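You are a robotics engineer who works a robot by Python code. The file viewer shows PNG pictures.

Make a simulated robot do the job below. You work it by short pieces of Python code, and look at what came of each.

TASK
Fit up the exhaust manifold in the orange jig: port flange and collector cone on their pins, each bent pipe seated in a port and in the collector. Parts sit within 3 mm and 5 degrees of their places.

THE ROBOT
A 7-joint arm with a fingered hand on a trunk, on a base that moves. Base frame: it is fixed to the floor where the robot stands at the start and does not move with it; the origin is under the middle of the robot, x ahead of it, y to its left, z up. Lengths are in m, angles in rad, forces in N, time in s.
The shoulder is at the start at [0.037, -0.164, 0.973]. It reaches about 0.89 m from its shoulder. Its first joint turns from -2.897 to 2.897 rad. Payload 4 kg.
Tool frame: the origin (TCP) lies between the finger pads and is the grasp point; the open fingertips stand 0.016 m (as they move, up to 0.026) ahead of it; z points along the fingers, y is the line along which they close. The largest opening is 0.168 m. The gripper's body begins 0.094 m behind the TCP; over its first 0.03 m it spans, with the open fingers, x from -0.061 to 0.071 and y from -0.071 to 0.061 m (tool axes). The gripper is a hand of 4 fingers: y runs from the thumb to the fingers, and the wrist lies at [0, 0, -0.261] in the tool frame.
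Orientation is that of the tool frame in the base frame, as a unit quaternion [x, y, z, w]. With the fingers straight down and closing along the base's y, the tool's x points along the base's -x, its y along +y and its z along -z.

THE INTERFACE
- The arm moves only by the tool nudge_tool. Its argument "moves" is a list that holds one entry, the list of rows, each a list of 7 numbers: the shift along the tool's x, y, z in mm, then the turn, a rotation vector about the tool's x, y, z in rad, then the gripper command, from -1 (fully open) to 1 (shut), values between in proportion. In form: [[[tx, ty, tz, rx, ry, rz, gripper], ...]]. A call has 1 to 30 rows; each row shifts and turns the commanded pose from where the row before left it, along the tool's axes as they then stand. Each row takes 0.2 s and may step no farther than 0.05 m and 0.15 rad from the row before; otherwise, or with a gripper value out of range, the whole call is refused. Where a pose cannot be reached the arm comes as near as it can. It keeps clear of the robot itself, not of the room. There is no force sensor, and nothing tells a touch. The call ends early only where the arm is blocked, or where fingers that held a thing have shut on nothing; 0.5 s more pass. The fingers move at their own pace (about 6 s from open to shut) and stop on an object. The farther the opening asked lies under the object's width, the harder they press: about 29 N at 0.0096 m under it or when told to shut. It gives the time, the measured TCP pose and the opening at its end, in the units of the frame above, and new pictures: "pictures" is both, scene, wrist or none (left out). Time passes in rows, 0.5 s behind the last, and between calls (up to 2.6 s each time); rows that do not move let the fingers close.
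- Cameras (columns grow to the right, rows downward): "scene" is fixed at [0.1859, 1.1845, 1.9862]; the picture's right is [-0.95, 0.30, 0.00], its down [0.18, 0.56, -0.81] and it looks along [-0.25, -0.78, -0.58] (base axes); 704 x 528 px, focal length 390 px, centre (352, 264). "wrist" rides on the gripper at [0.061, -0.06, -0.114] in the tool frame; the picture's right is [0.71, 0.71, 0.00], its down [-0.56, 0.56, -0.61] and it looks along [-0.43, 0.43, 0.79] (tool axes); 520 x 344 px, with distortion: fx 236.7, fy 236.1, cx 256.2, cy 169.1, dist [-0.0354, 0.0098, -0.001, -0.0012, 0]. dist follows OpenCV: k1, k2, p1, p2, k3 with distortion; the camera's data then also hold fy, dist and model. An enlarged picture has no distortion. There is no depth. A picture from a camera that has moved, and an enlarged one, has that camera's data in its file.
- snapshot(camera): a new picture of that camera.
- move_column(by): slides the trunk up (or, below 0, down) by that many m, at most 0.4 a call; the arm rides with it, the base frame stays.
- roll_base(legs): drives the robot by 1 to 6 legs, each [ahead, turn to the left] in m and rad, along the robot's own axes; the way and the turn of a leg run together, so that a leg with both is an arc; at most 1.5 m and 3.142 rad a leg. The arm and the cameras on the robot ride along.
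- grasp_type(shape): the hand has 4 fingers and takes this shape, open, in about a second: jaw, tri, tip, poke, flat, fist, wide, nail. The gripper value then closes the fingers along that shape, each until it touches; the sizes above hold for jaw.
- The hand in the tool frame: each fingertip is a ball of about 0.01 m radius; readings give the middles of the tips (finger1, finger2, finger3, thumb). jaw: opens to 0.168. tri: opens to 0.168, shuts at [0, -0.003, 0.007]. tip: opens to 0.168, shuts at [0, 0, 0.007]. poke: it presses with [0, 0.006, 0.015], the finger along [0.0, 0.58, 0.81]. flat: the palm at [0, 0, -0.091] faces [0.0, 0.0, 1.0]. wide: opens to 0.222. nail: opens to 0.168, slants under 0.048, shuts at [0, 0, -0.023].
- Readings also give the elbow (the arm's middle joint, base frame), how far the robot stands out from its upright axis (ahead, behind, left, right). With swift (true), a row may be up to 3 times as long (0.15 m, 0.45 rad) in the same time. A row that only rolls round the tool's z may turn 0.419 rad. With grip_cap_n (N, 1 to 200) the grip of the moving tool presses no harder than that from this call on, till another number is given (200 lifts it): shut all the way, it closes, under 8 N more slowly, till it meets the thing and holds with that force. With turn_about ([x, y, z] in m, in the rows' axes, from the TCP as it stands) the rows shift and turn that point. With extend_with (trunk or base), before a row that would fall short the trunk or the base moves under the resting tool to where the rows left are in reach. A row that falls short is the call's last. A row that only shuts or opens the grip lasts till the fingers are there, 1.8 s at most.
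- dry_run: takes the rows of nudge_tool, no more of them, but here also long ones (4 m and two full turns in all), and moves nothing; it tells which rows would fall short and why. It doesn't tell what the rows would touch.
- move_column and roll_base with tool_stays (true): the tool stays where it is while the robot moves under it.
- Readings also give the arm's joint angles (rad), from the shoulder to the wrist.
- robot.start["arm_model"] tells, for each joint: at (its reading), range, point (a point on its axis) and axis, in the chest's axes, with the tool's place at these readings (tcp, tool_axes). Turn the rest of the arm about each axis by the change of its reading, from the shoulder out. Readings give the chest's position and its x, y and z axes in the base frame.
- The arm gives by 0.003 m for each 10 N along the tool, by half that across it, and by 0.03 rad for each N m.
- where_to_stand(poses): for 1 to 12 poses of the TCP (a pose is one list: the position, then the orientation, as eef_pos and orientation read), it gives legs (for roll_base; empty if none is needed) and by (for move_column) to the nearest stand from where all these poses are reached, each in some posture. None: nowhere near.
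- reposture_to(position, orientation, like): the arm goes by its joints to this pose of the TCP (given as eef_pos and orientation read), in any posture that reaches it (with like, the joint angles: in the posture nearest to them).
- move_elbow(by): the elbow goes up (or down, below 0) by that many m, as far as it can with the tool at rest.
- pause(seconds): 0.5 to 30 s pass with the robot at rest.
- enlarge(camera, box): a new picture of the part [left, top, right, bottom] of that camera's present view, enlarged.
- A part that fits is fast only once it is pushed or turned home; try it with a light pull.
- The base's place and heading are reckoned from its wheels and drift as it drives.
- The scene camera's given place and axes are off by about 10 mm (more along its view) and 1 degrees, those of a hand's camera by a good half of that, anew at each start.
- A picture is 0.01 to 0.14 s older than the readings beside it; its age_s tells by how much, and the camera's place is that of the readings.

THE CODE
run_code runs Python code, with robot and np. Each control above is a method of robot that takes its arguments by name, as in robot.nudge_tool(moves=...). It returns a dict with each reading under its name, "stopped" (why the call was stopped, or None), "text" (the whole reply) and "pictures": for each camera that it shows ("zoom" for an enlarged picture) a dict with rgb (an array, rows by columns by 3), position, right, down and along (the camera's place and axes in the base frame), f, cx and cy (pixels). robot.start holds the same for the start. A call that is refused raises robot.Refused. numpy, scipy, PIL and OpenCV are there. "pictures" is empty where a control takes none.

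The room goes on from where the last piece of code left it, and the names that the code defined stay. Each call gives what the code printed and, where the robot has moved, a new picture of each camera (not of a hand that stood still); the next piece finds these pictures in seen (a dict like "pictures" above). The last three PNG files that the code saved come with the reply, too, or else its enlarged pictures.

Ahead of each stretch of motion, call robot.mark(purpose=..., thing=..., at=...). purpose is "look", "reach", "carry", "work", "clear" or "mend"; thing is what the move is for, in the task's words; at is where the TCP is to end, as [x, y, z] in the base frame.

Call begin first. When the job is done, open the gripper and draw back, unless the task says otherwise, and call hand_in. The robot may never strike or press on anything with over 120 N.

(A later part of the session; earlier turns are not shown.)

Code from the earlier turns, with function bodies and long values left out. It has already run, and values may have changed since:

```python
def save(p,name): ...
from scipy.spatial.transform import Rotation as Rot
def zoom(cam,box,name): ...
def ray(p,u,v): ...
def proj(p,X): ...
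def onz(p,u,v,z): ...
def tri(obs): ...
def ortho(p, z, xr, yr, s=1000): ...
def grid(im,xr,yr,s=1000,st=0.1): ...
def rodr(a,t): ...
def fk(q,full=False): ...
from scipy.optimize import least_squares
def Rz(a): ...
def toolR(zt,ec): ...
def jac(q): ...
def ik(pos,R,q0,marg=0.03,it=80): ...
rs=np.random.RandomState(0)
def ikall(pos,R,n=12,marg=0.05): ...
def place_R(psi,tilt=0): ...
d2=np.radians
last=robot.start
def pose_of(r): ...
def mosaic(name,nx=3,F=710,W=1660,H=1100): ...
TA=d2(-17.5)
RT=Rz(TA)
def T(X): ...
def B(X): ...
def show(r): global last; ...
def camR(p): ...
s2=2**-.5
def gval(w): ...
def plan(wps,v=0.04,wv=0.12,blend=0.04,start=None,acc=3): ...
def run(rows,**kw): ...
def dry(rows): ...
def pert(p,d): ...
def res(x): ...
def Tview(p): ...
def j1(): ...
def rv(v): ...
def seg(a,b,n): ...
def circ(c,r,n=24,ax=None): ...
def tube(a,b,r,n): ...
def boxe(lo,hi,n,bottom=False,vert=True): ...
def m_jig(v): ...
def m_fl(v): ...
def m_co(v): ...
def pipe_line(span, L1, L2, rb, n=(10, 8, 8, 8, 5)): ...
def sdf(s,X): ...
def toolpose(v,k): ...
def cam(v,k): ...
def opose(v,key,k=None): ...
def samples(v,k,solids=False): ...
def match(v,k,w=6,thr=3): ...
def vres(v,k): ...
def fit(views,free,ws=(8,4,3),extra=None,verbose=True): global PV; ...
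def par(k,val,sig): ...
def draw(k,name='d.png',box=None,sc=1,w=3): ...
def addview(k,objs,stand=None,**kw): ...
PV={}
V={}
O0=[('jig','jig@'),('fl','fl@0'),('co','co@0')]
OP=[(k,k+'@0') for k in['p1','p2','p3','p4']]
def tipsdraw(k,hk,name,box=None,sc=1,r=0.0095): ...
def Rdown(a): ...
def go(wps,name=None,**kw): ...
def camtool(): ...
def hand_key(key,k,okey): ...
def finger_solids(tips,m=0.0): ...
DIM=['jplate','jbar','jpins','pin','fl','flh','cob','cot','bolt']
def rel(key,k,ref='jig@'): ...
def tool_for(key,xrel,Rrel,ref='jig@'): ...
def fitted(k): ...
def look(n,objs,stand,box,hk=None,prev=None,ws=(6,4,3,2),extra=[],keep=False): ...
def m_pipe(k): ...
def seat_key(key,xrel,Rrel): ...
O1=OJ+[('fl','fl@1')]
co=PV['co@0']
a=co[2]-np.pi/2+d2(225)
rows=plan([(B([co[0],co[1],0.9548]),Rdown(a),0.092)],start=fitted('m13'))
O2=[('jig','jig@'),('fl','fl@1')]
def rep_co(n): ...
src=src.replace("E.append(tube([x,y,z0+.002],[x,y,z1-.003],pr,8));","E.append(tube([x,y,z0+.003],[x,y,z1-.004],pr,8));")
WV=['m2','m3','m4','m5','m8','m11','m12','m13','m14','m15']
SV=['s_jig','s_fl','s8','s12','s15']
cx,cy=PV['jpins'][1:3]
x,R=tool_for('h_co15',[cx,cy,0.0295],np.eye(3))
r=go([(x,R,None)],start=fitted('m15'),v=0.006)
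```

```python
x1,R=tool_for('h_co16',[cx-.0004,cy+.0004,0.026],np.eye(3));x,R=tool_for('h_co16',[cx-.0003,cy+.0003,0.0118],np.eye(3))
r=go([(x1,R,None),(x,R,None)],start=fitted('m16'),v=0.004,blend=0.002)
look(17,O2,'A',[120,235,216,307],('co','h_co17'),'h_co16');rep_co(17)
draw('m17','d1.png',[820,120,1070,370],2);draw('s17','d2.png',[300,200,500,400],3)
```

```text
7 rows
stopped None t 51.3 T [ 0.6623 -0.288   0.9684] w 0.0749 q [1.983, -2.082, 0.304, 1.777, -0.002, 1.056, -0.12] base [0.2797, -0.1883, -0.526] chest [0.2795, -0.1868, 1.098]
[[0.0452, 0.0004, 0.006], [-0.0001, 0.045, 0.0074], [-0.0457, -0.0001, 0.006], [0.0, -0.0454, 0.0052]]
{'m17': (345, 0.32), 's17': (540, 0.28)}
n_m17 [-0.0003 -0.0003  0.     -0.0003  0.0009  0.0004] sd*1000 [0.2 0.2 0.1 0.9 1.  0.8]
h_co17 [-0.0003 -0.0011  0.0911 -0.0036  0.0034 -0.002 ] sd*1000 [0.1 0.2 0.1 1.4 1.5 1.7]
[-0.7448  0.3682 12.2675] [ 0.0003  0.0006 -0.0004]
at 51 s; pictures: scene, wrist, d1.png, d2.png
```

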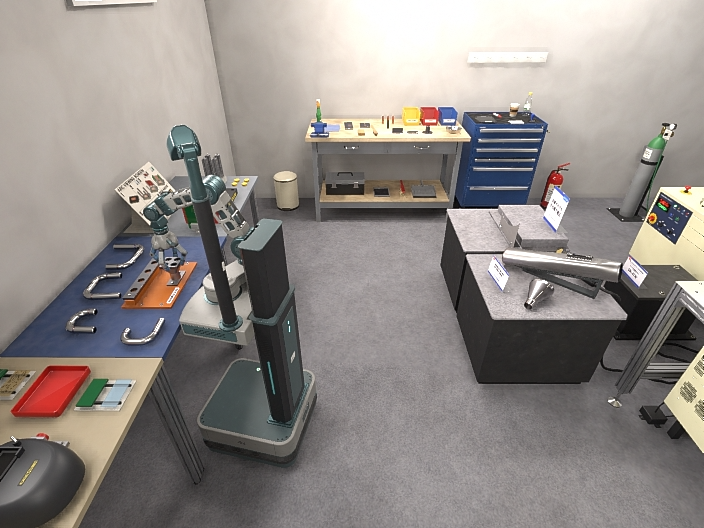

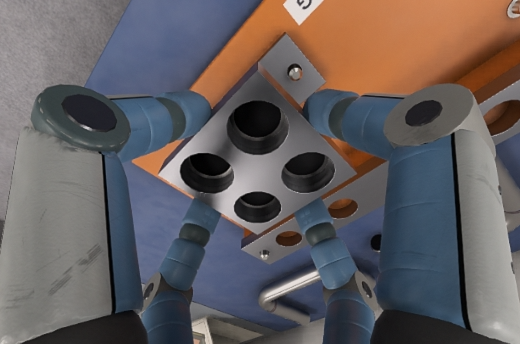

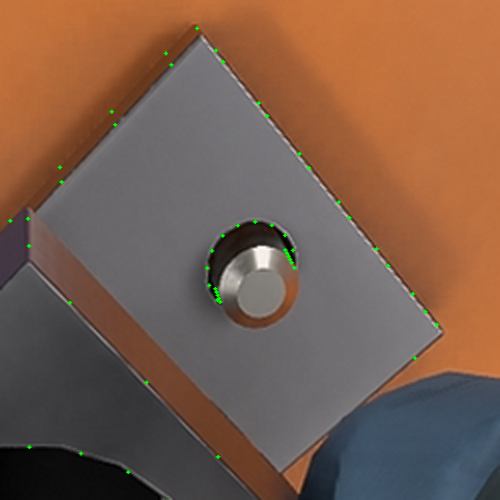

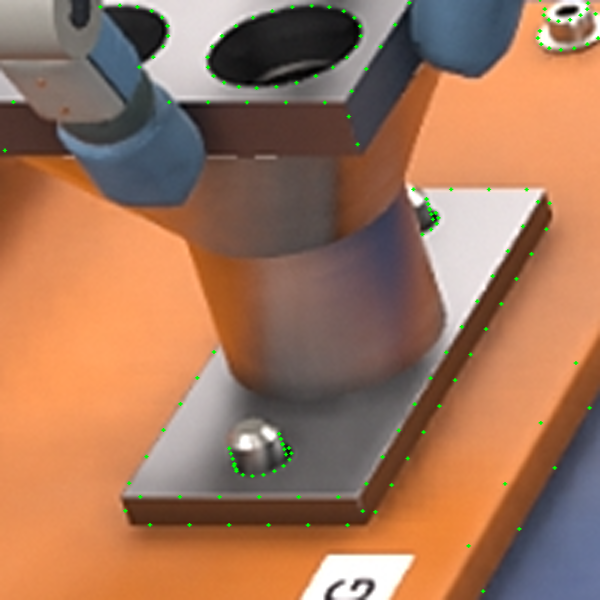

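```python
PD={'p3':((-.145,-.05),(0,-.105),.157,.101),'p2':((-.105,-.05),(0,-.035),.120,.064),'p1':((-.105,-.01),(0,.035),.120,.064),'p4':((-.145,-.01),(0,.105),.157,.101)}
def seatpose(k,dz=0):
    c,p,L1,L2=PD[k];a=np.r_[np.subtract(p,c),0];span=np.linalg.norm(a);a/=span;d=np.array([0,0,-1.])
    return np.r_[np.add(p,c)/2,.04+L1+dz],np.stack([a,d,np.cross(a,d)],1),('p',span,L1,L2,.042,.014)
def pipepts(k,x,R):
    s=seatpose(k)[2];return pipe_line(*s[1:5],(30,30,30,30,20))[0]@R.T+x
def handpts(rr=.0275):
    tips=[[rr,0,.004],[0,rr,.004],[-rr,0,.004],[0,-rr,.004]];X=[];r=[]
    for s in finger_solids(tips)+[('c',[0,0,-.135],[0,0,-.15],.055),('c',[0,0,-.15],[0,0,-.26],.04),('c',[.064,-.064,-.122],[.064,-.064,-.122],.02)]:
        X.append(np.linspace(s[1],s[2],15));r+=[s[3]]*15
    return np.vstack(X),np.array(r)
def gripT(s=0,tilt=0,lean=0,roll=0,dy=0):
    # tool pose in the pipe frame
    R=rv([tilt,0,0])@rv([0,lean,0])@Rz(roll)@toolR([0,0,-1],[0,-1,0]);return np.array([s,dy,0])-R@[0,0,-.0013],R
env0={'co':(np.zeros(3),np.eye(3),('b',[-.165,-.07,.096],[-.085,.01,.11])),'fl':(np.zeros(3),np.eye(3),('b',[-.025,-.158,0],[.025,.158,.062]))}
def clear(X,r,env): return {n:round(float((sdf(s,(X-x)@R)-r).min()*1000),1) for n,(x,R,s) in env.items()}
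for k in PD:print(k,seatpose(k)[2][1],np.degrees(np.arctan2(*seatpose(k)[1][1::-1,0])))
for dz in[0,.01,.014,.016,.018,.02]:
    x,R,_=seatpose('p2',dz);print(dz,clear(pipepts('p2',x,R),.014,{'p3':seatpose('p3')}),clear(pipepts('p2',x+[0,.01,0],R),.014,{'p3':seatpose('p3')}))
H,hr=handpts();env=dict(env0)
for k in['p3','p2','p1','p4']:
    for s in[0,.006,.012]:
        for dz in[0,.016]:
            x,R,_=seatpose(k,dz);g,G=gripT(s);print(k,s,dz,clear((H@G.T+g)@R.T+x,hr,env))
    env[k]=seatpose(k)
```

```text
p3 0.1550806241927082 -20.77225468204583
p2 0.10606601717798211 8.13010235415598
p1 0.11423659658795862 23.198590513648192
p4 0.18506755523321747 38.41805534482199
0 {'p3': 12.0} {'p3': 13.2}
0.01 {'p3': 12.0} {'p3': 13.2}
0.014 {'p3': 9.4} {'p3': 13.2}
0.016 {'p3': 8.0} {'p3': 13.2}
0.018 {'p3': 6.6} {'p3': 13.2}
0.02 {'p3': 5.2} {'p3': 12.5}
p3 0 0 {'co': 27.7, 'fl': 75.7}
p3 0 0.016 {'co': 43.7, 'fl': 91.7}
p3 0.006 0 {'co': 27.7, 'fl': 75.7}
p3 0.006 0.016 {'co': 43.7, 'fl': 91.7}
p3 0.012 0 {'co': 27.7, 'fl': 75.7}
p3 0.012 0.016 {'co': 43.7, 'fl': 91.7}
p2 0 0 {'co': -9.3, 'fl': 38.7, 'p3': 6.2}
p2 0 0.016 {'co': 6.7, 'fl': 54.7, 'p3': 0.8}
p2 0.006 0 {'co': -9.3, 'fl': 38.7, 'p3': 8.6}
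p2 0.006 0.016 {'co': 6.7, 'fl': 54.7, 'p3': 3.7}
p2 0.012 0 {'co': -9.3, 'fl': 38.7, 'p3': 11.1}
p2 0.012 0.016 {'co': 6.7, 'fl': 54.7, 'p3': 6.6}
p1 0 0 {'co': 8.6, 'fl': 38.9, 'p3': 51.0, 'p2': 23.4}
p1 0 0.016 {'co': 20.1, 'fl': 54.8, 'p3': 48.9, 'p2': 19.4}
p1 0.006 0 {'co': 10.0, 'fl': 38.7, 'p3': 55.0, 'p2': 24.8}
p1 0.006 0.016 {'co': 22.0, 'fl': 54.7, 'p3': 53.1, 'p2': 21.0}
p1 0.012 0 {'co': 11.9, 'fl': 38.7, 'p3': 59.1, 'p2': 26.2}
p1 0.012 0.016 {'co': 23.9, 'fl': 54.7, 'p3': 57.3, 'p2': 22.5}
p4 0 0 {'co': 47.8, 'fl': 84.6, 'p3': 73.7, 'p2': 54.7, 'p1': 9.8}
p4 0 0.016 {'co': 59.6, 'fl': 99.4, 'p3': 72.5, 'p2': 59.8, 'p1': 20.1}
p4 0.006 0 {'co': 50.6, 'fl': 82.8, 'p3': 79.0, 'p2': 57.5, 'p1': 11.0}
p4 0.006 0.016 {'co': 61.9, 'fl': 97.8, 'p3': 77.6, 'p2': 62.3, 'p1': 21.0}
p4 0.012 0 {'co': 53.5, 'fl': 81.1, 'p3': 84.3, 'p2': 60.4, 'p1': 12.4}
p4 0.012 0.016 {'co': 64.4, 'fl': 96.3, 'p3': 82.8, 'p2': 65.1, 'p1': 22.0}
at 51 s; pictures: none, as the robot has not moved
```

```python
xj,Rj=opose(PV,'jig@')
def seat_tool(k,dz=0,**g):
    x,R,_=seatpose(k,dz);gg,G=gripT(**g);return xj+Rj@(x+R@gg),Rj@R@G
def pick_tool(k,**g):
    x,R=opose(PV,k+'@0');gg,G=gripT(**g);return x+R@gg,R@G
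PV['p4@0']=np.array([.9415,-.478,-1.56])
La=np.hypot(.036,.2622);Lb=np.hypot(.036,.2115);aa=np.arctan2(.036,.2622);ab=np.arctan2(.036,.2115)
def aik(pos,R,n1=90,q1s=None):
    """all postures, sampled over joint 1; pose in chest axes"""
    z=R[:,2];Wp=pos-0.2608*z;out=[];e1=np.cross(z,[.3,.5,.8]);e1/=np.linalg.norm(e1);e2=np.cross(z,e1)
    ph=np.linspace(0,2*np.pi,721)
    def ev(S,ph,sg):
        u=np.outer(np.cos(ph),e1)+np.outer(np.sin(ph),e2)  # joint 6 axis
        return u
    return out
def best(pos,R,j,cz,head=0,n=10,marg=0.12,seeds=[]):
    Rb=Rz(head);c=np.array([j[0],j[1],cz])-Rb@[.06,0,0];pp=Rb.T@(pos-c);RR=Rb.T@R;b=(9,None)
    for i in range(n+len(seeds)):
        q0=seeds[i] if i<len(seeds) else np.array([rs.uniform(-1.5,1.5),rs.uniform(-1.5,1.5),rs.uniform(.3,1.4),rs.uniform(.2,1.8),rs.uniform(-1.3,1.3),rs.uniform(-1.5,1.8),rs.uniform(-2.5,2.5)])
        q,e=ik(pp,RR,q0,marg,60)
        if e<b[0]:b=(e,q)
        if e<3e-4:break
    return b
G4={'p3':{},'p4':{},'p2':dict(s=.009,roll=d2(45)),'p1':dict(s=.009,roll=d2(45))}
print(gripT(roll=d2(45))[1],gripT(roll=d2(-45))[1])
G4['p2']['roll']=G4['p1']['roll']=d2(-45)
sd={}
for j in[(.33,.1),(.33,.15),(.33,.2),(.33,.25),(.27,.15),(.27,.2),(.27,.25),(.35,0),(.38,-.05),(.38,-.1)]:
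    s=''
    for k in['p3','p2','p1','p4']:
        for nm,f in[('pick',pick_tool),('seat',seat_tool)]:
            e,q=best(*f(k,**G4[k]),j,1.098,seeds=[sd[k+nm]] if k+nm in sd else []);s+=' %s%s %.3f'%(k,nm,e)
            if e<1e-3:sd[k+nm]=q
    print(j,s)
for k in sd:print(k,sd[k])
```

```text
[[ 0. -1.  0.]
 [-1. -0.  0.]
 [ 0.  0. -1.]] [[-1.  0.  0.]
 [ 0.  1.  0.]
 [ 0.  0. -1.]]
(0.33, 0.1)  p3pick 0.051 p3seat 0.006 p2pick 0.000 p2seat 0.000 p1pick 0.000 p1seat 0.000 p4pick 0.100 p4seat 0.003
(0.33, 0.15)  p3pick 0.067 p3seat 0.000 p2pick 0.000 p2seat 0.000 p1pick 0.000 p1seat 0.000 p4pick 0.126 p4seat 0.000
(0.33, 0.2)  p3pick 0.092 p3seat 0.000 p2pick 0.000 p2seat 0.000 p1pick 0.000 p1seat 0.000 p4pick 0.152 p4seat 0.000
(0.33, 0.25)  p3pick 0.130 p3seat 0.000 p2pick 0.000 p2seat 0.000 p1pick 0.000 p1seat 0.000 p4pick 0.181 p4seat 0.000
(0.27, 0.15)  p3pick 0.108 p3seat 0.011 p2pick 0.004 p2seat 0.000 p1pick 0.000 p1seat 0.000 p4pick 0.155 p4seat 0.000
(0.27, 0.2)  p3pick 0.150 p3seat 0.003 p2pick 0.015 p2seat 0.000 p1pick 0.000 p1seat 0.000 p4pick 0.183 p4seat 0.000
(0.27, 0.25)  p3pick 0.137 p3seat 0.001 p2pick 0.030 p2seat 0.000 p1pick 0.000 p1seat 0.000 p4pick 0.211 p4seat 0.000
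(0.35, 0)  p3pick 0.000 p3seat 0.052 p2pick 0.000 p2seat 0.000 p1pick 0.000 p1seat 0.000 p4pick 0.036 p4seat 0.000
(0.38, -0.05)  p3pick 0.000 p3seat 0.069 p2pick 0.000 p2seat 0.008 p1pick 0.000 p1seat 0.007 p4pick 0.000 p4seat 0.006
(0.38, -0.1)  p3pick 0.000 p3seat 0.066 p2pick 0.000 p2seat 0.032 p1pick 0.000 p1seat 0.015 p4pick 0.000 p4seat 0.017
p2pick [-1.2549  1.314   1.4191  0.1549  0.2111  1.5677  2.882 ]
p2seat [-1.2617  1.6405  0.9614  1.7706  1.3461 -0.4739 -2.0351]
p1pick [-1.5018  1.3049  0.1588  2.373  -0.      0.6098  1.7281]
p1seat [-1.5128  1.8304  0.8919  1.9875  1.3461 -0.6928 -1.9146]
p3seat [ 0.0471  0.5417  1.5418  0.2239  1.3461 -0.0435  2.5461]
p4seat [-1.5228  1.9648  0.6568  2.3665  1.3358 -1.0985 -2.619 ]
p3pick [-0.5533  0.9337  1.4191  0.1549  0.1114  1.5675  1.7721]
p4pick [-0.0206  0.8181  1.4192  0.1549 -0.2192  1.5676 -1.3744]
at 51 s; pictures: none, as the robot has not moved
```

```python
c=cam(PV,'m12');z0=PV['z0'][0];print(onz(c,650,900,z0),onz(c,1030,895,z0))
c=cam(PV,'m13');print(onz(c,640,945,z0),onz(c,1000,1075,z0))
c=cam(PV,'s8');x,R=toolpose(PV,'m8');print(x)
for uv in[(563,40),(556,12),(550,75),(492,55),(505,85)]:
    o,d=ray(c,uv[0]/1.6,uv[1]/1.6)
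    print(uv,[o+d*(x[1]+dy-o[1])/d[1]-x for dy in(-.012,.012)])
print(last['stands out'])
zoom('scene',[0,150,200,400],'z1')
```

```text
[ 1.1645 -0.3763  0.8637] [ 1.1629 -0.1313  0.8637]
[ 1.1651 -0.3265  0.8637] [1.1657 0.0444 0.8637]
[ 0.7864 -0.2569  0.9502]
(563, 40) [array([-0.1041, -0.012 ,  0.1341]), array([-0.1184,  0.012 ,  0.149 ])]
(556, 12) [array([-0.105 , -0.012 ,  0.1463]), array([-0.1193,  0.012 ,  0.161 ])]
(550, 75) [array([-0.0948, -0.012 ,  0.1187]), array([-0.1092,  0.012 ,  0.1339])]
(492, 55) [array([-0.0756, -0.012 ,  0.1275]), array([-0.0903,  0.012 ,  0.1425])]
(505, 85) [array([-0.0766, -0.012 ,  0.1143]), array([-0.0913,  0.012 ,  0.1295])]
[0.461, 0.264, 0.267, 0.267]
at 51 s; pictures: z1.png
```

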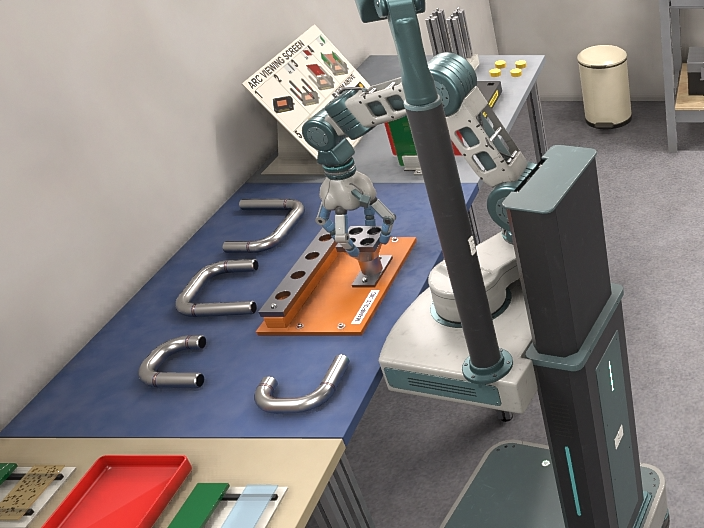

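```python
x0=T(last['eef_pos'])
robot.mark(purpose='clear',thing='collector cone',at=B(x0+[0,0,.05]).tolist())
r=run([[0,0,0,0,0,0,gval(0.10)]])
xp,Rp=pick_tool('p3');print(xp)
robot.mark(purpose='reach',thing='bent pipe',at=B(xp).tolist())
r=go([(x0+[0.003,0,.062],None,0.10),([0.86,-0.25,1.02],Rdown(d2(65)),0.08),([xp[0]-.008,xp[1],0.96],RT@Rp,0.066),([xp[0],xp[1],0.925],RT@Rp,0.066)],'m18',v=0.03,wv=0.14,blend=0.025)
```

```text
stopped None t 52.5 T [ 0.6624 -0.2881  0.968 ] w 0.0998 q [1.983, -2.08, 0.305, 1.777, -0.002, 1.054, -0.12] base [0.2797, -0.1883, -0.526] chest [0.2793, -0.1866, 1.098]
[ 1.0296 -0.2247  0.8764]
22 rows
stopped None t 57.4 T [ 1.0281 -0.2254  0.9257] w 0.0662 q [0.614, -0.846, 1.073, 0.625, 0.009, 1.44, 2.264] base [0.2797, -0.1883, -0.526] chest [0.2798, -0.1875, 1.094]
[[0.0411, 0.0, 0.0063], [0.0002, 0.0422, 0.0074], [-0.0425, 0.0, 0.0057], [-0.0001, -0.0418, 0.0068]]
at 57 s; pictures: scene, wrist, m18.png
```

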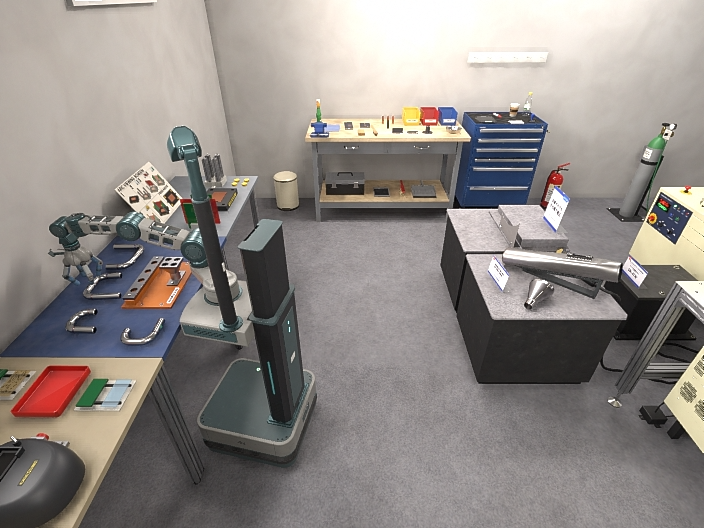

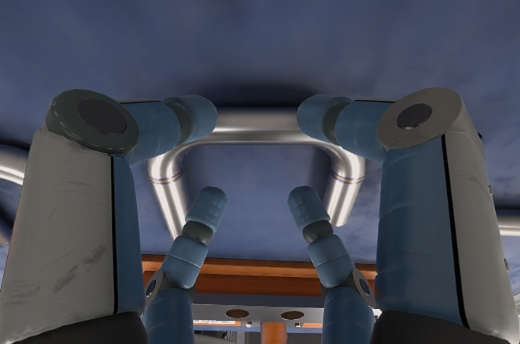

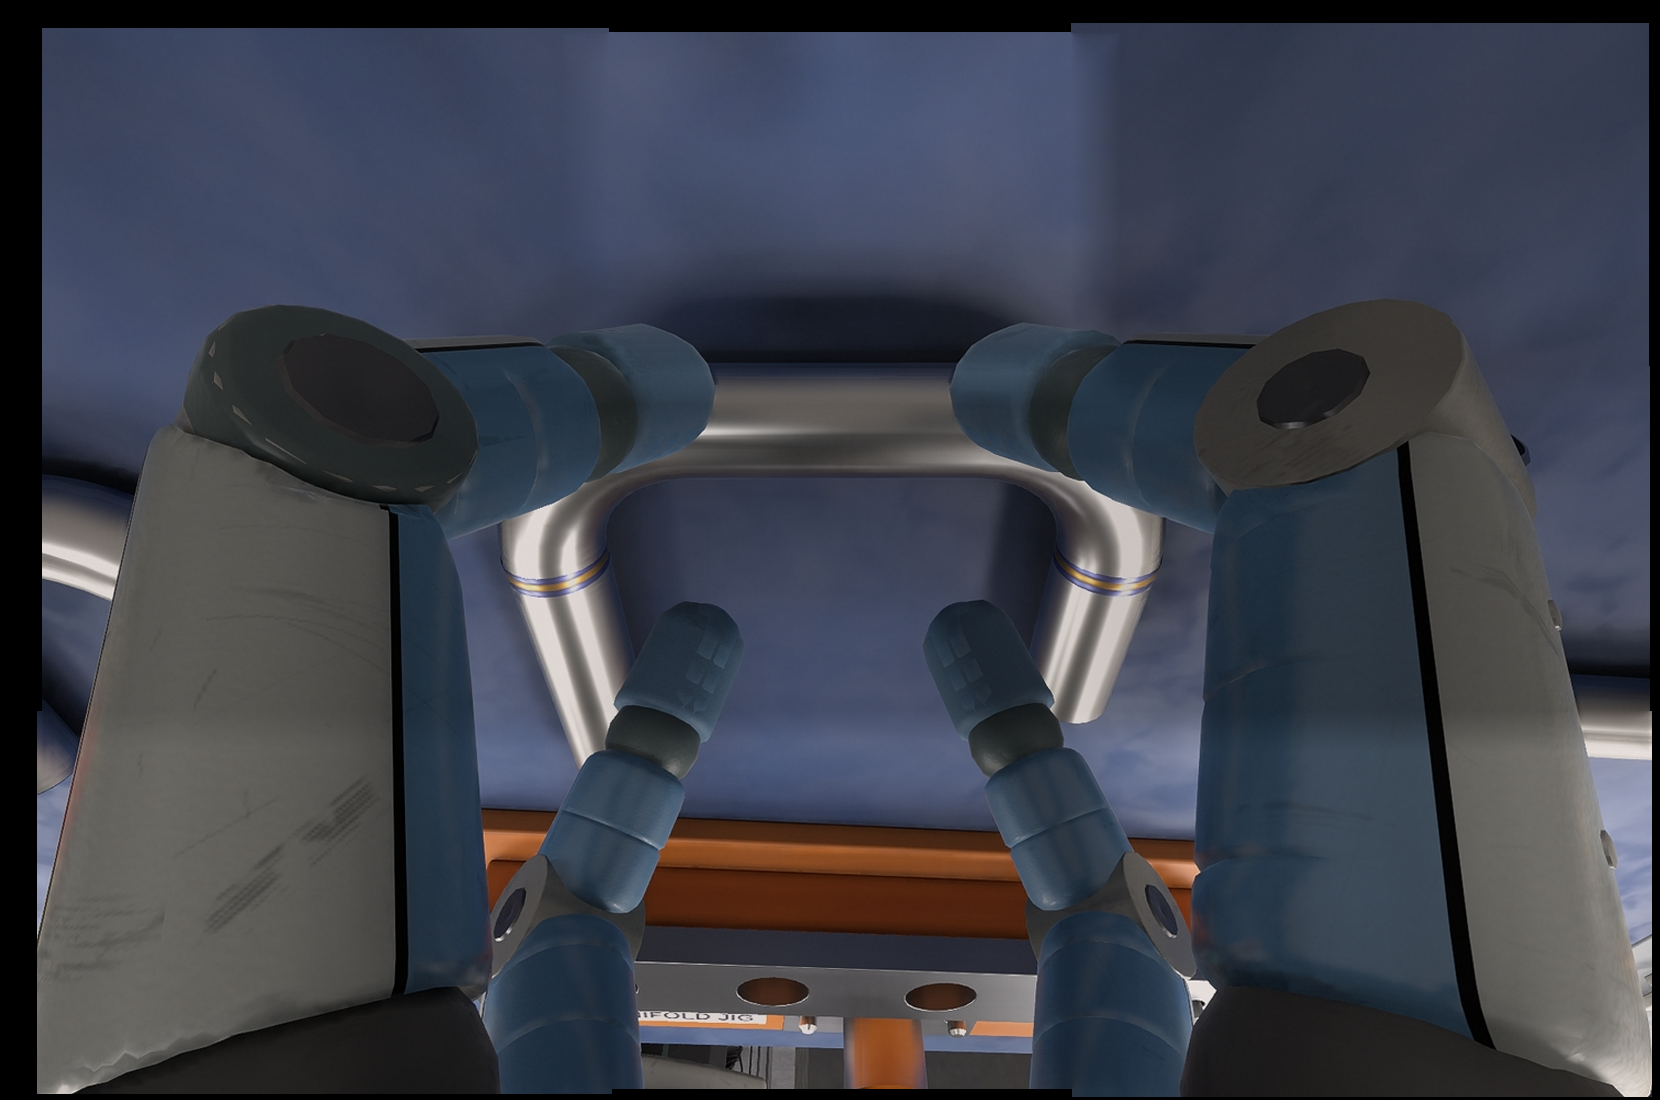

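```python
seat_key('co@1',[cx,cy,.012],np.eye(3));O3=[('jig','jig@'),('fl','fl@1'),('co','co@1')]
for k,s in zip(['p1','p2','p3','p4'],[.1142,.1061,.1551,.1851]):par(k,[s,*PD[k][2:]],.0005)
par('tube',[.014,.042,.012],[.0001,.0005,.0003])
look(18,O3+OP,'A',[120,235,216,307],extra=['co@1','p3@0','jplate'])
print(rel('co@1',None)[0]*1000,rel('fl@1',None)[0]*1000)
draw('m18','d1.png',[450,330,1250,1080],1.3)
xp,Rp=pick_tool('p3');print(xp,toolpose(PV,'m18')[0])
r=go([([xp[0],xp[1],0.877],RT@Rp,0.064)],start=fitted('m18'),v=0.016)
```

```text
{'m18': (286, 0.43), 's18': (713, 0.33)}
n_m18 [ 0.     -0.0002 -0.0001 -0.0004 -0.0005  0.0007] sd*1000 [0.3 0.3 0.2 0.8 0.8 1.1]
co@1 [ 0.6615 -0.2876  0.8761  0.001   0.0019  0.0013] sd*1000 [0.3 0.4 0.3 3.6 3.4 5.3]
p3@0 [ 1.0299 -0.2252  1.6603] sd*1000 [0.2 0.3 2.6]
jplate [-0.1745  0.0379  0.1688  0.012 ] sd*1000 [0.4 0.5 1.  0.2]
[-126.3172  -29.5201   12.39  ] [ 0.1092 -0.2055 40.1716]
[ 1.0299 -0.2252  0.8764] [ 1.0288 -0.226   0.9257]
6 rows
stopped None t 59.0 T [ 1.0287 -0.2233  0.8773] w 0.0647 q [0.635, -0.874, 1.14, 0.67, 0.009, 1.33, 2.279] base [0.2797, -0.1883, -0.526] chest [0.2796, -0.1876, 1.0941]
[[0.0411, 0.0002, 0.0068], [0.0002, 0.0422, 0.0074], [-0.0413, -0.0006, 0.0064], [0.0003, -0.0411, 0.0068]]
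at 59 s; pictures: scene, wrist, d1.png
```

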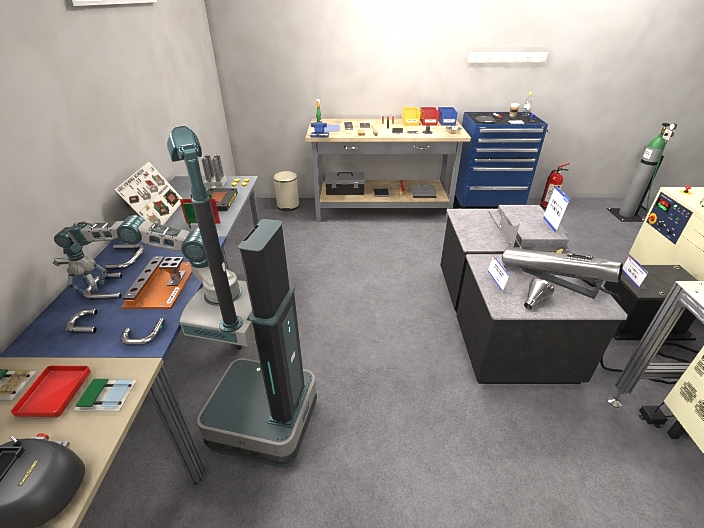

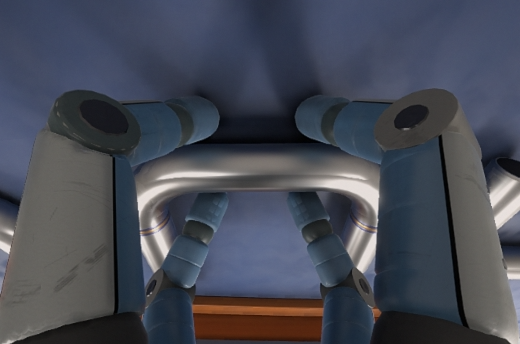

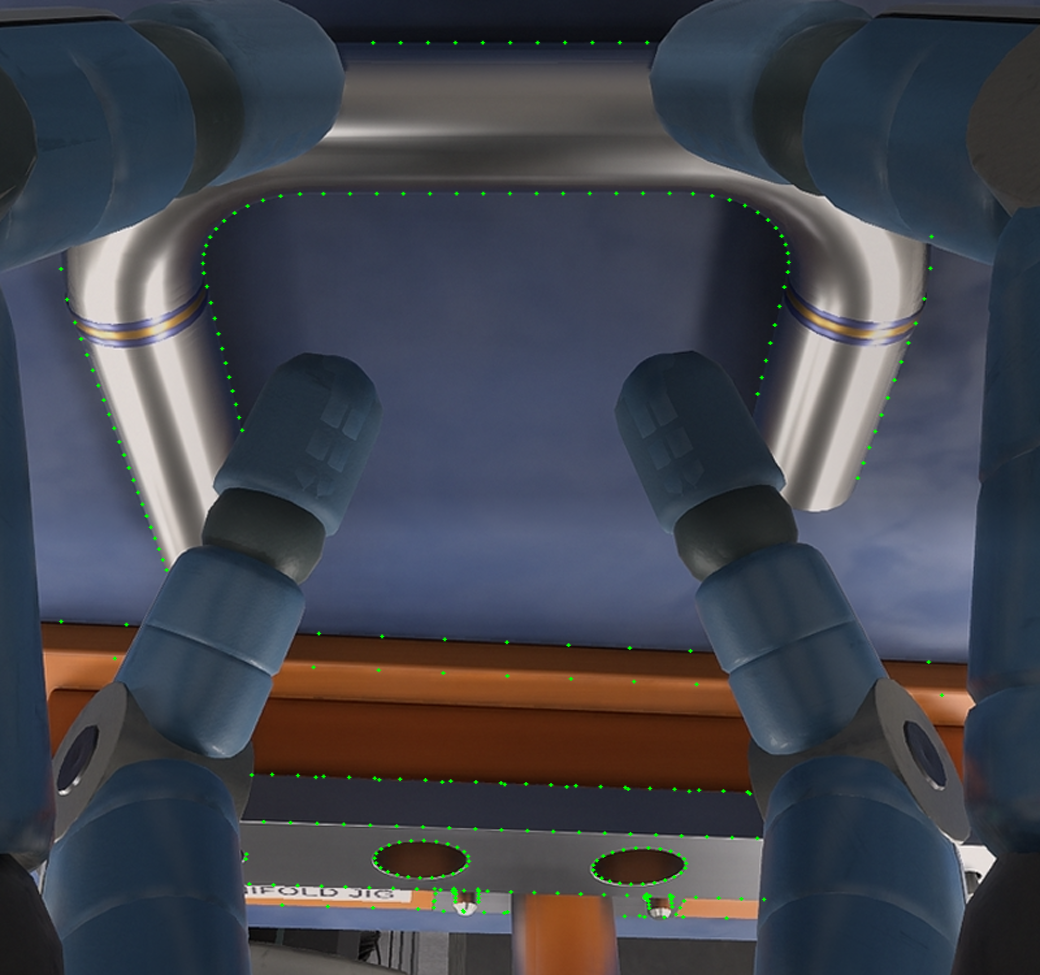

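```python
r=run([[0,0,0,0,0,0,1.0]]);print(r['fingertips']);mosaic('m19')
zoom('scene',[55,235,143,301],'z1')
```

```text
stopped None t 60.9 T [ 1.0291 -0.225   0.8764] w 0.043 q [0.63, -0.869, 1.143, 0.668, 0.009, 1.333, 2.279] base [0.2797, -0.1883, -0.526] chest [0.2797, -0.1877, 1.094]
[[0.0268, -0.0001, 0.0051], [-0.0001, 0.0286, 0.0062], [-0.0291, -0.0002, 0.005], [0.0005, -0.0266, 0.0055]]
at 61 s; pictures: scene, wrist, m19.png, z1.png
```

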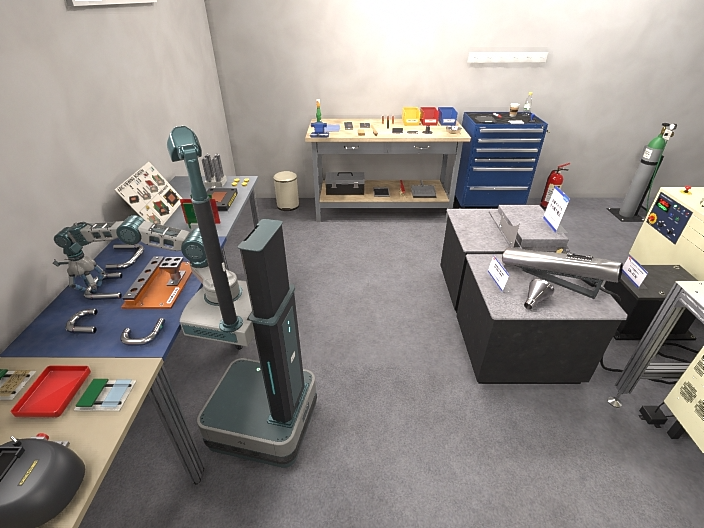

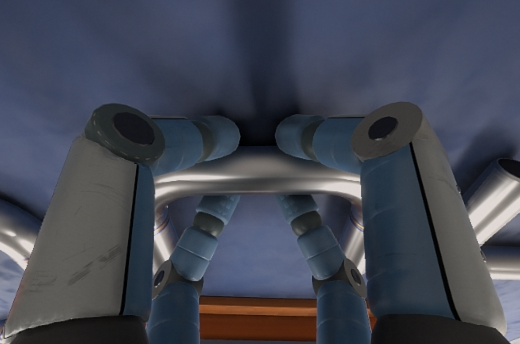

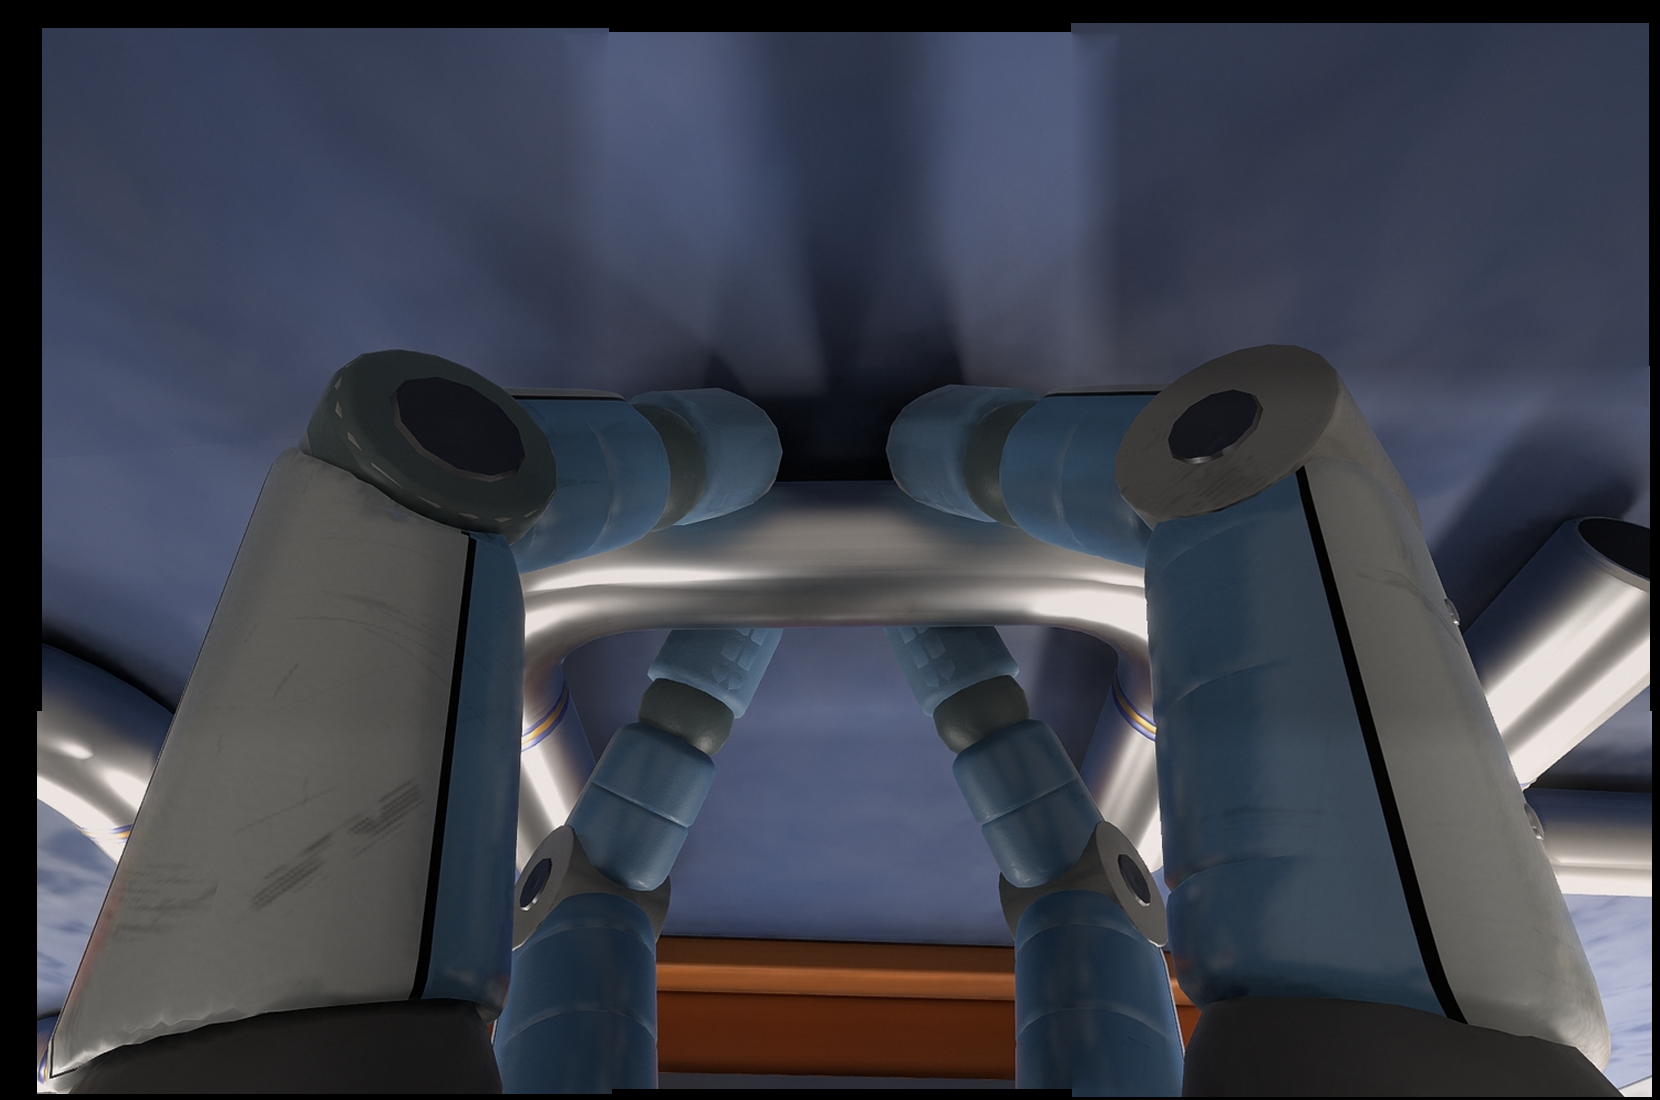

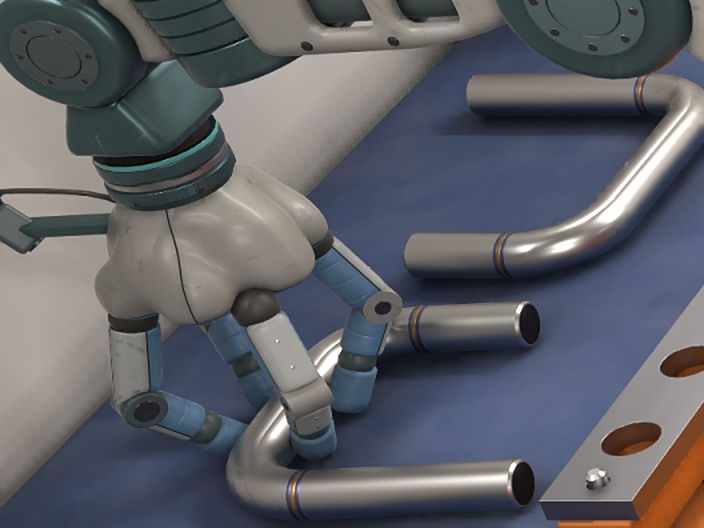

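```python
xs,Rs=seat_tool('p3');print(xs)
robot.mark(purpose='carry',thing='bent pipe',at=B(xs).tolist())
addview('m19',O3+OP,'A');fit(['m19'],['n_m19'],ws=(8,4,2),verbose=False);hand_key('h_p19','m19','p3@0')
r=go([([1.025,-0.225,0.93],None,None),([0.96,-0.22,1.02],None,None),([0.87,-0.22,1.06],None,None)],v=0.024,blend=0.03,acc=5)
OP2=[o for o in OP if o[0]!='p3']
look(20,O3+OP2,'A',[70,200,190,290],('p3','h_p20'),'h_p19',ws=(10,6,4,2))
print(PV['h_p19']);draw('s20','d2.png',sc=1.3)
```

```text
[ 0.7149 -0.3368  1.0607]
15 rows
stopped None t 64.4 T [ 0.8721 -0.2179  1.0611] w 0.0429 q [1.026, -1.356, 0.471, 1.206, 0.023, 1.463, 2.358] base [0.2797, -0.1883, -0.526] chest [0.2783, -0.1883, 1.097]
[[0.0268, -0.0001, 0.0051], [-0.0001, 0.0286, 0.0062], [-0.0291, -0.0002, 0.005], [0.0005, -0.0266, 0.0055]]
{'m20': (373, 0.46), 's20': (697, 0.3)}
n_m20 [-0.0005 -0.0004 -0.0001  0.0001  0.0006  0.0023] sd*1000 [0.2 0.2 0.2 0.6 0.8 0.6]
h_p20 [-0.      0.001  -0.002  -0.0218 -0.0002  0.0008] sd*1000 [0.2 0.2 0.2 3.2 2.  2.4]
[ 0.      0.0008 -0.0017  0.      0.      0.    ]
at 64 s; pictures: scene, wrist, d2.png
```

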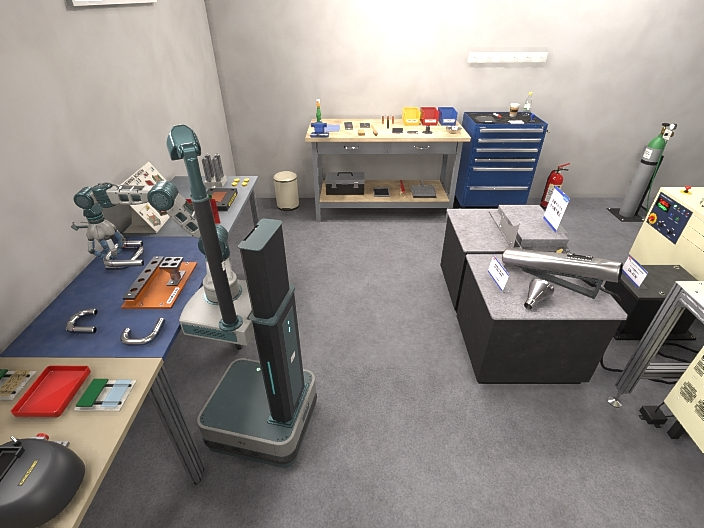

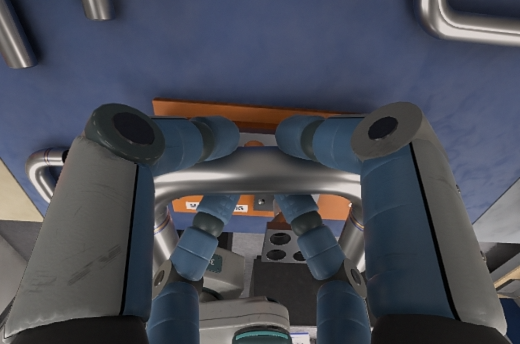

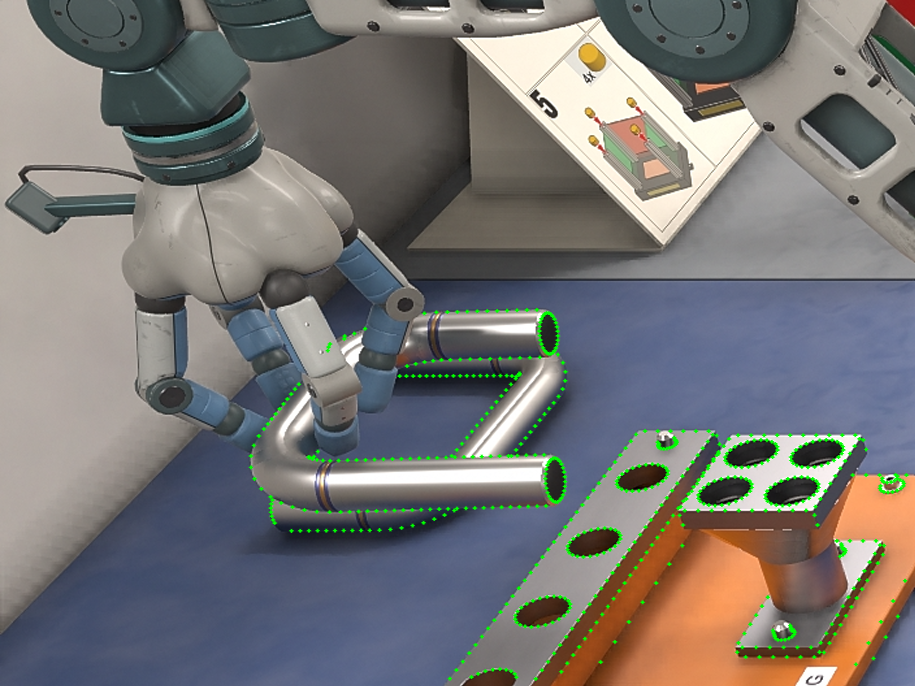

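```python
zoom('scene',[140,400,300,520],'s_leg');addview('s_leg',[]);c=cam(PV,'s_leg')
def basepose():
    x,y,h=last['robot x, y, heading'];return np.r_[T([x,y,0])[:2],h-TA]
def simlegs(legs,b=None,verbose=True):
    b=basepose() if b is None else np.array(b,float);m=1;mp=1
    legs_xy=np.array([[.572,.122],[.572,.215],[.612,.122],[.572,-.61]])
    for d,a in legs:
        for i in range(50):
            b=b+[d/50*np.cos(b[2]+a/100),d/50*np.sin(b[2]+a/100),a/50]
            L=(legs_xy-b[:2])@Rz(b[2])[:2,:2];q=np.abs(L)-[.17,.177];cl=(np.linalg.norm(np.maximum(q,0),axis=1)-.09).min();m=min(m,cl)
            mp=min(mp,.543-b[0]-(np.array([[.145,.17],[.145,-.17],[.175,.08],[.175,-.08],[.183,0],[-.16,.17],[-.16,-.17]])@Rz(b[2])[0,:2]).max())
        if verbose:print(b[:2],np.degrees(b[2]),'leg clr',round(cl,3),'min',round(m,3),'plat',round(mp,3))
    return b
print(basepose());simlegs([[0,0]])
h=d2(-72);b0=basepose()
def mk(x):return [[-.15*(b0[2]-h),h-b0[2]],[-x[0],0],[x[1]*-h,-h]]
o=least_squares(lambda x:simlegs(mk(x),verbose=False)[:2]-[.255,.205],[.2,.1]);legs=mk(o.x);print(legs);simlegs(legs)
```

```text
[ 0.3234 -0.0955 -0.2206]
[ 0.3234 -0.0955] -12.637580023881304 leg clr 0.003 min 0.003 plat 0.031
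[[np.float64(-0.1554104520802387), np.float64(-1.0360696805349248)], [np.float64(-0.3173780034283717), 0], [np.float64(0.18437105538641002), np.float64(1.2566370614359172)]]
[0.2135 0.0045] -71.99999999999993 leg clr 0.11 min 0.006 plat 0.034
[0.1155 0.3064] -71.99999999999993 leg clr 0.146 min 0.006 plat 0.034
[0.255 0.205] 5.446699892006272e-14 leg clr 0.057 min 0.006 plat 0.034
at 64 s; pictures: s_leg.png
```

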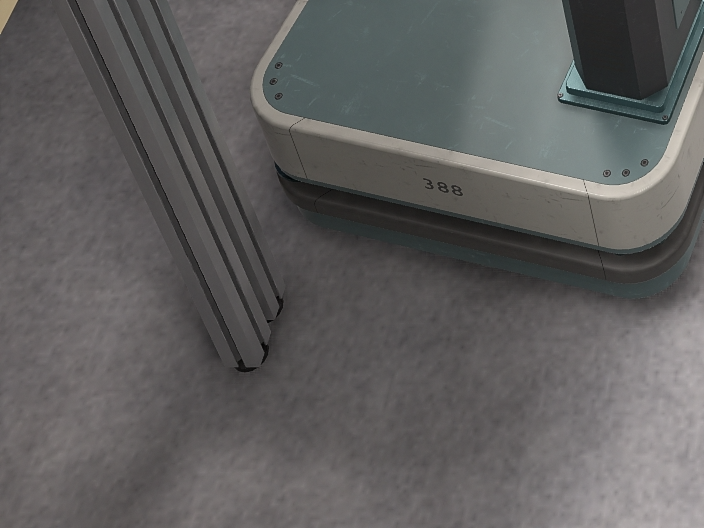

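```python
print(onz(c,262,302,0),onz(c,246,352,0),onz(c,284,296,0.01),onz(c,270,345,0.01))
r=robot.roll_base(legs=[[float(a),float(b)] for a,b in legs]);show(r);print(basepose(),j1())
```

```text
[0.6083 0.1491 0.    ] [0.608  0.2054 0.    ] [0.5813 0.1473 0.01  ] [0.5796 0.2025 0.01  ]
stopped None t 73.0 T [0.8156 0.187  1.0598] w 0.0423 q [1.019, -1.347, 0.471, 1.206, 0.016, 1.468, 2.363] base [0.3031, 0.1165, -0.335] chest [0.3041, 0.1199, 1.0992]
[ 0.254   0.2023 -0.0296] [0.3139 0.2041 1.0992]
at 73 s; pictures: scene, wrist
```

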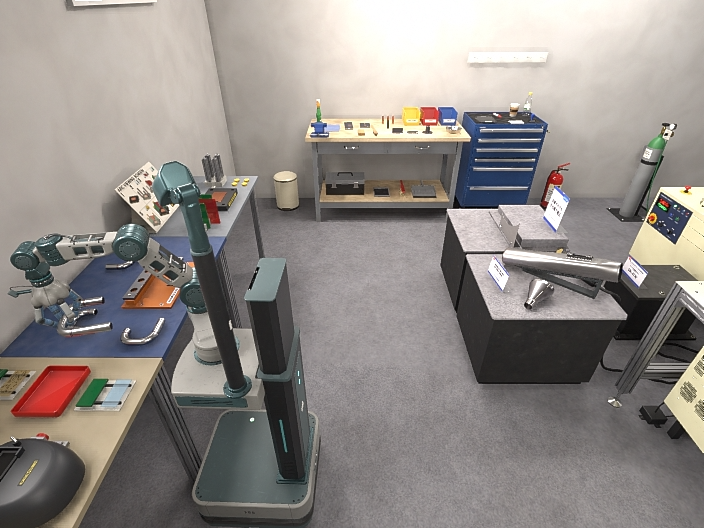

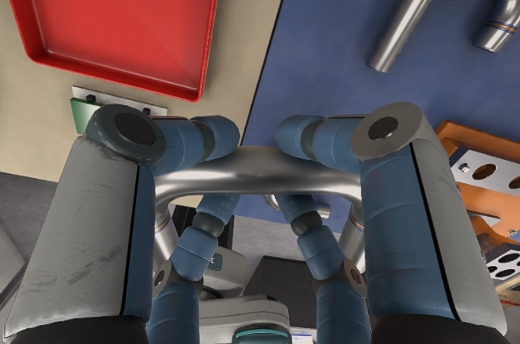

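```python
par('st_B',[0,0,0],[.02,.02,.03])
look(21,O3+OP2,'B',[20,255,160,360],('p3','h_p21'),'h_p20',ws=(25,18,12,8,5,3,2),extra=['st_B'])
draw('s21','d2.png',sc=1.3);draw('m21','d1.png',[800,20,1660,1000],0.9)
```

```text
{'m21': (375, 0.41), 's21': (702, 0.42)}
n_m21 [0.     0.     0.0001 0.0001 0.0005 0.    ] sd*1000 [0.4 0.4 0.3 0.6 1.  1.5]
st_B [0.0031 0.0025 0.0041] sd*1000 [0.8 0.5 1.6]
h_p21 [ 0.001   0.0006 -0.003  -0.0186  0.0035 -0.001 ] sd*1000 [0.2 0.2 0.2 3.5 2.1 2.2]
at 73 s; pictures: d2.png, d1.png
```

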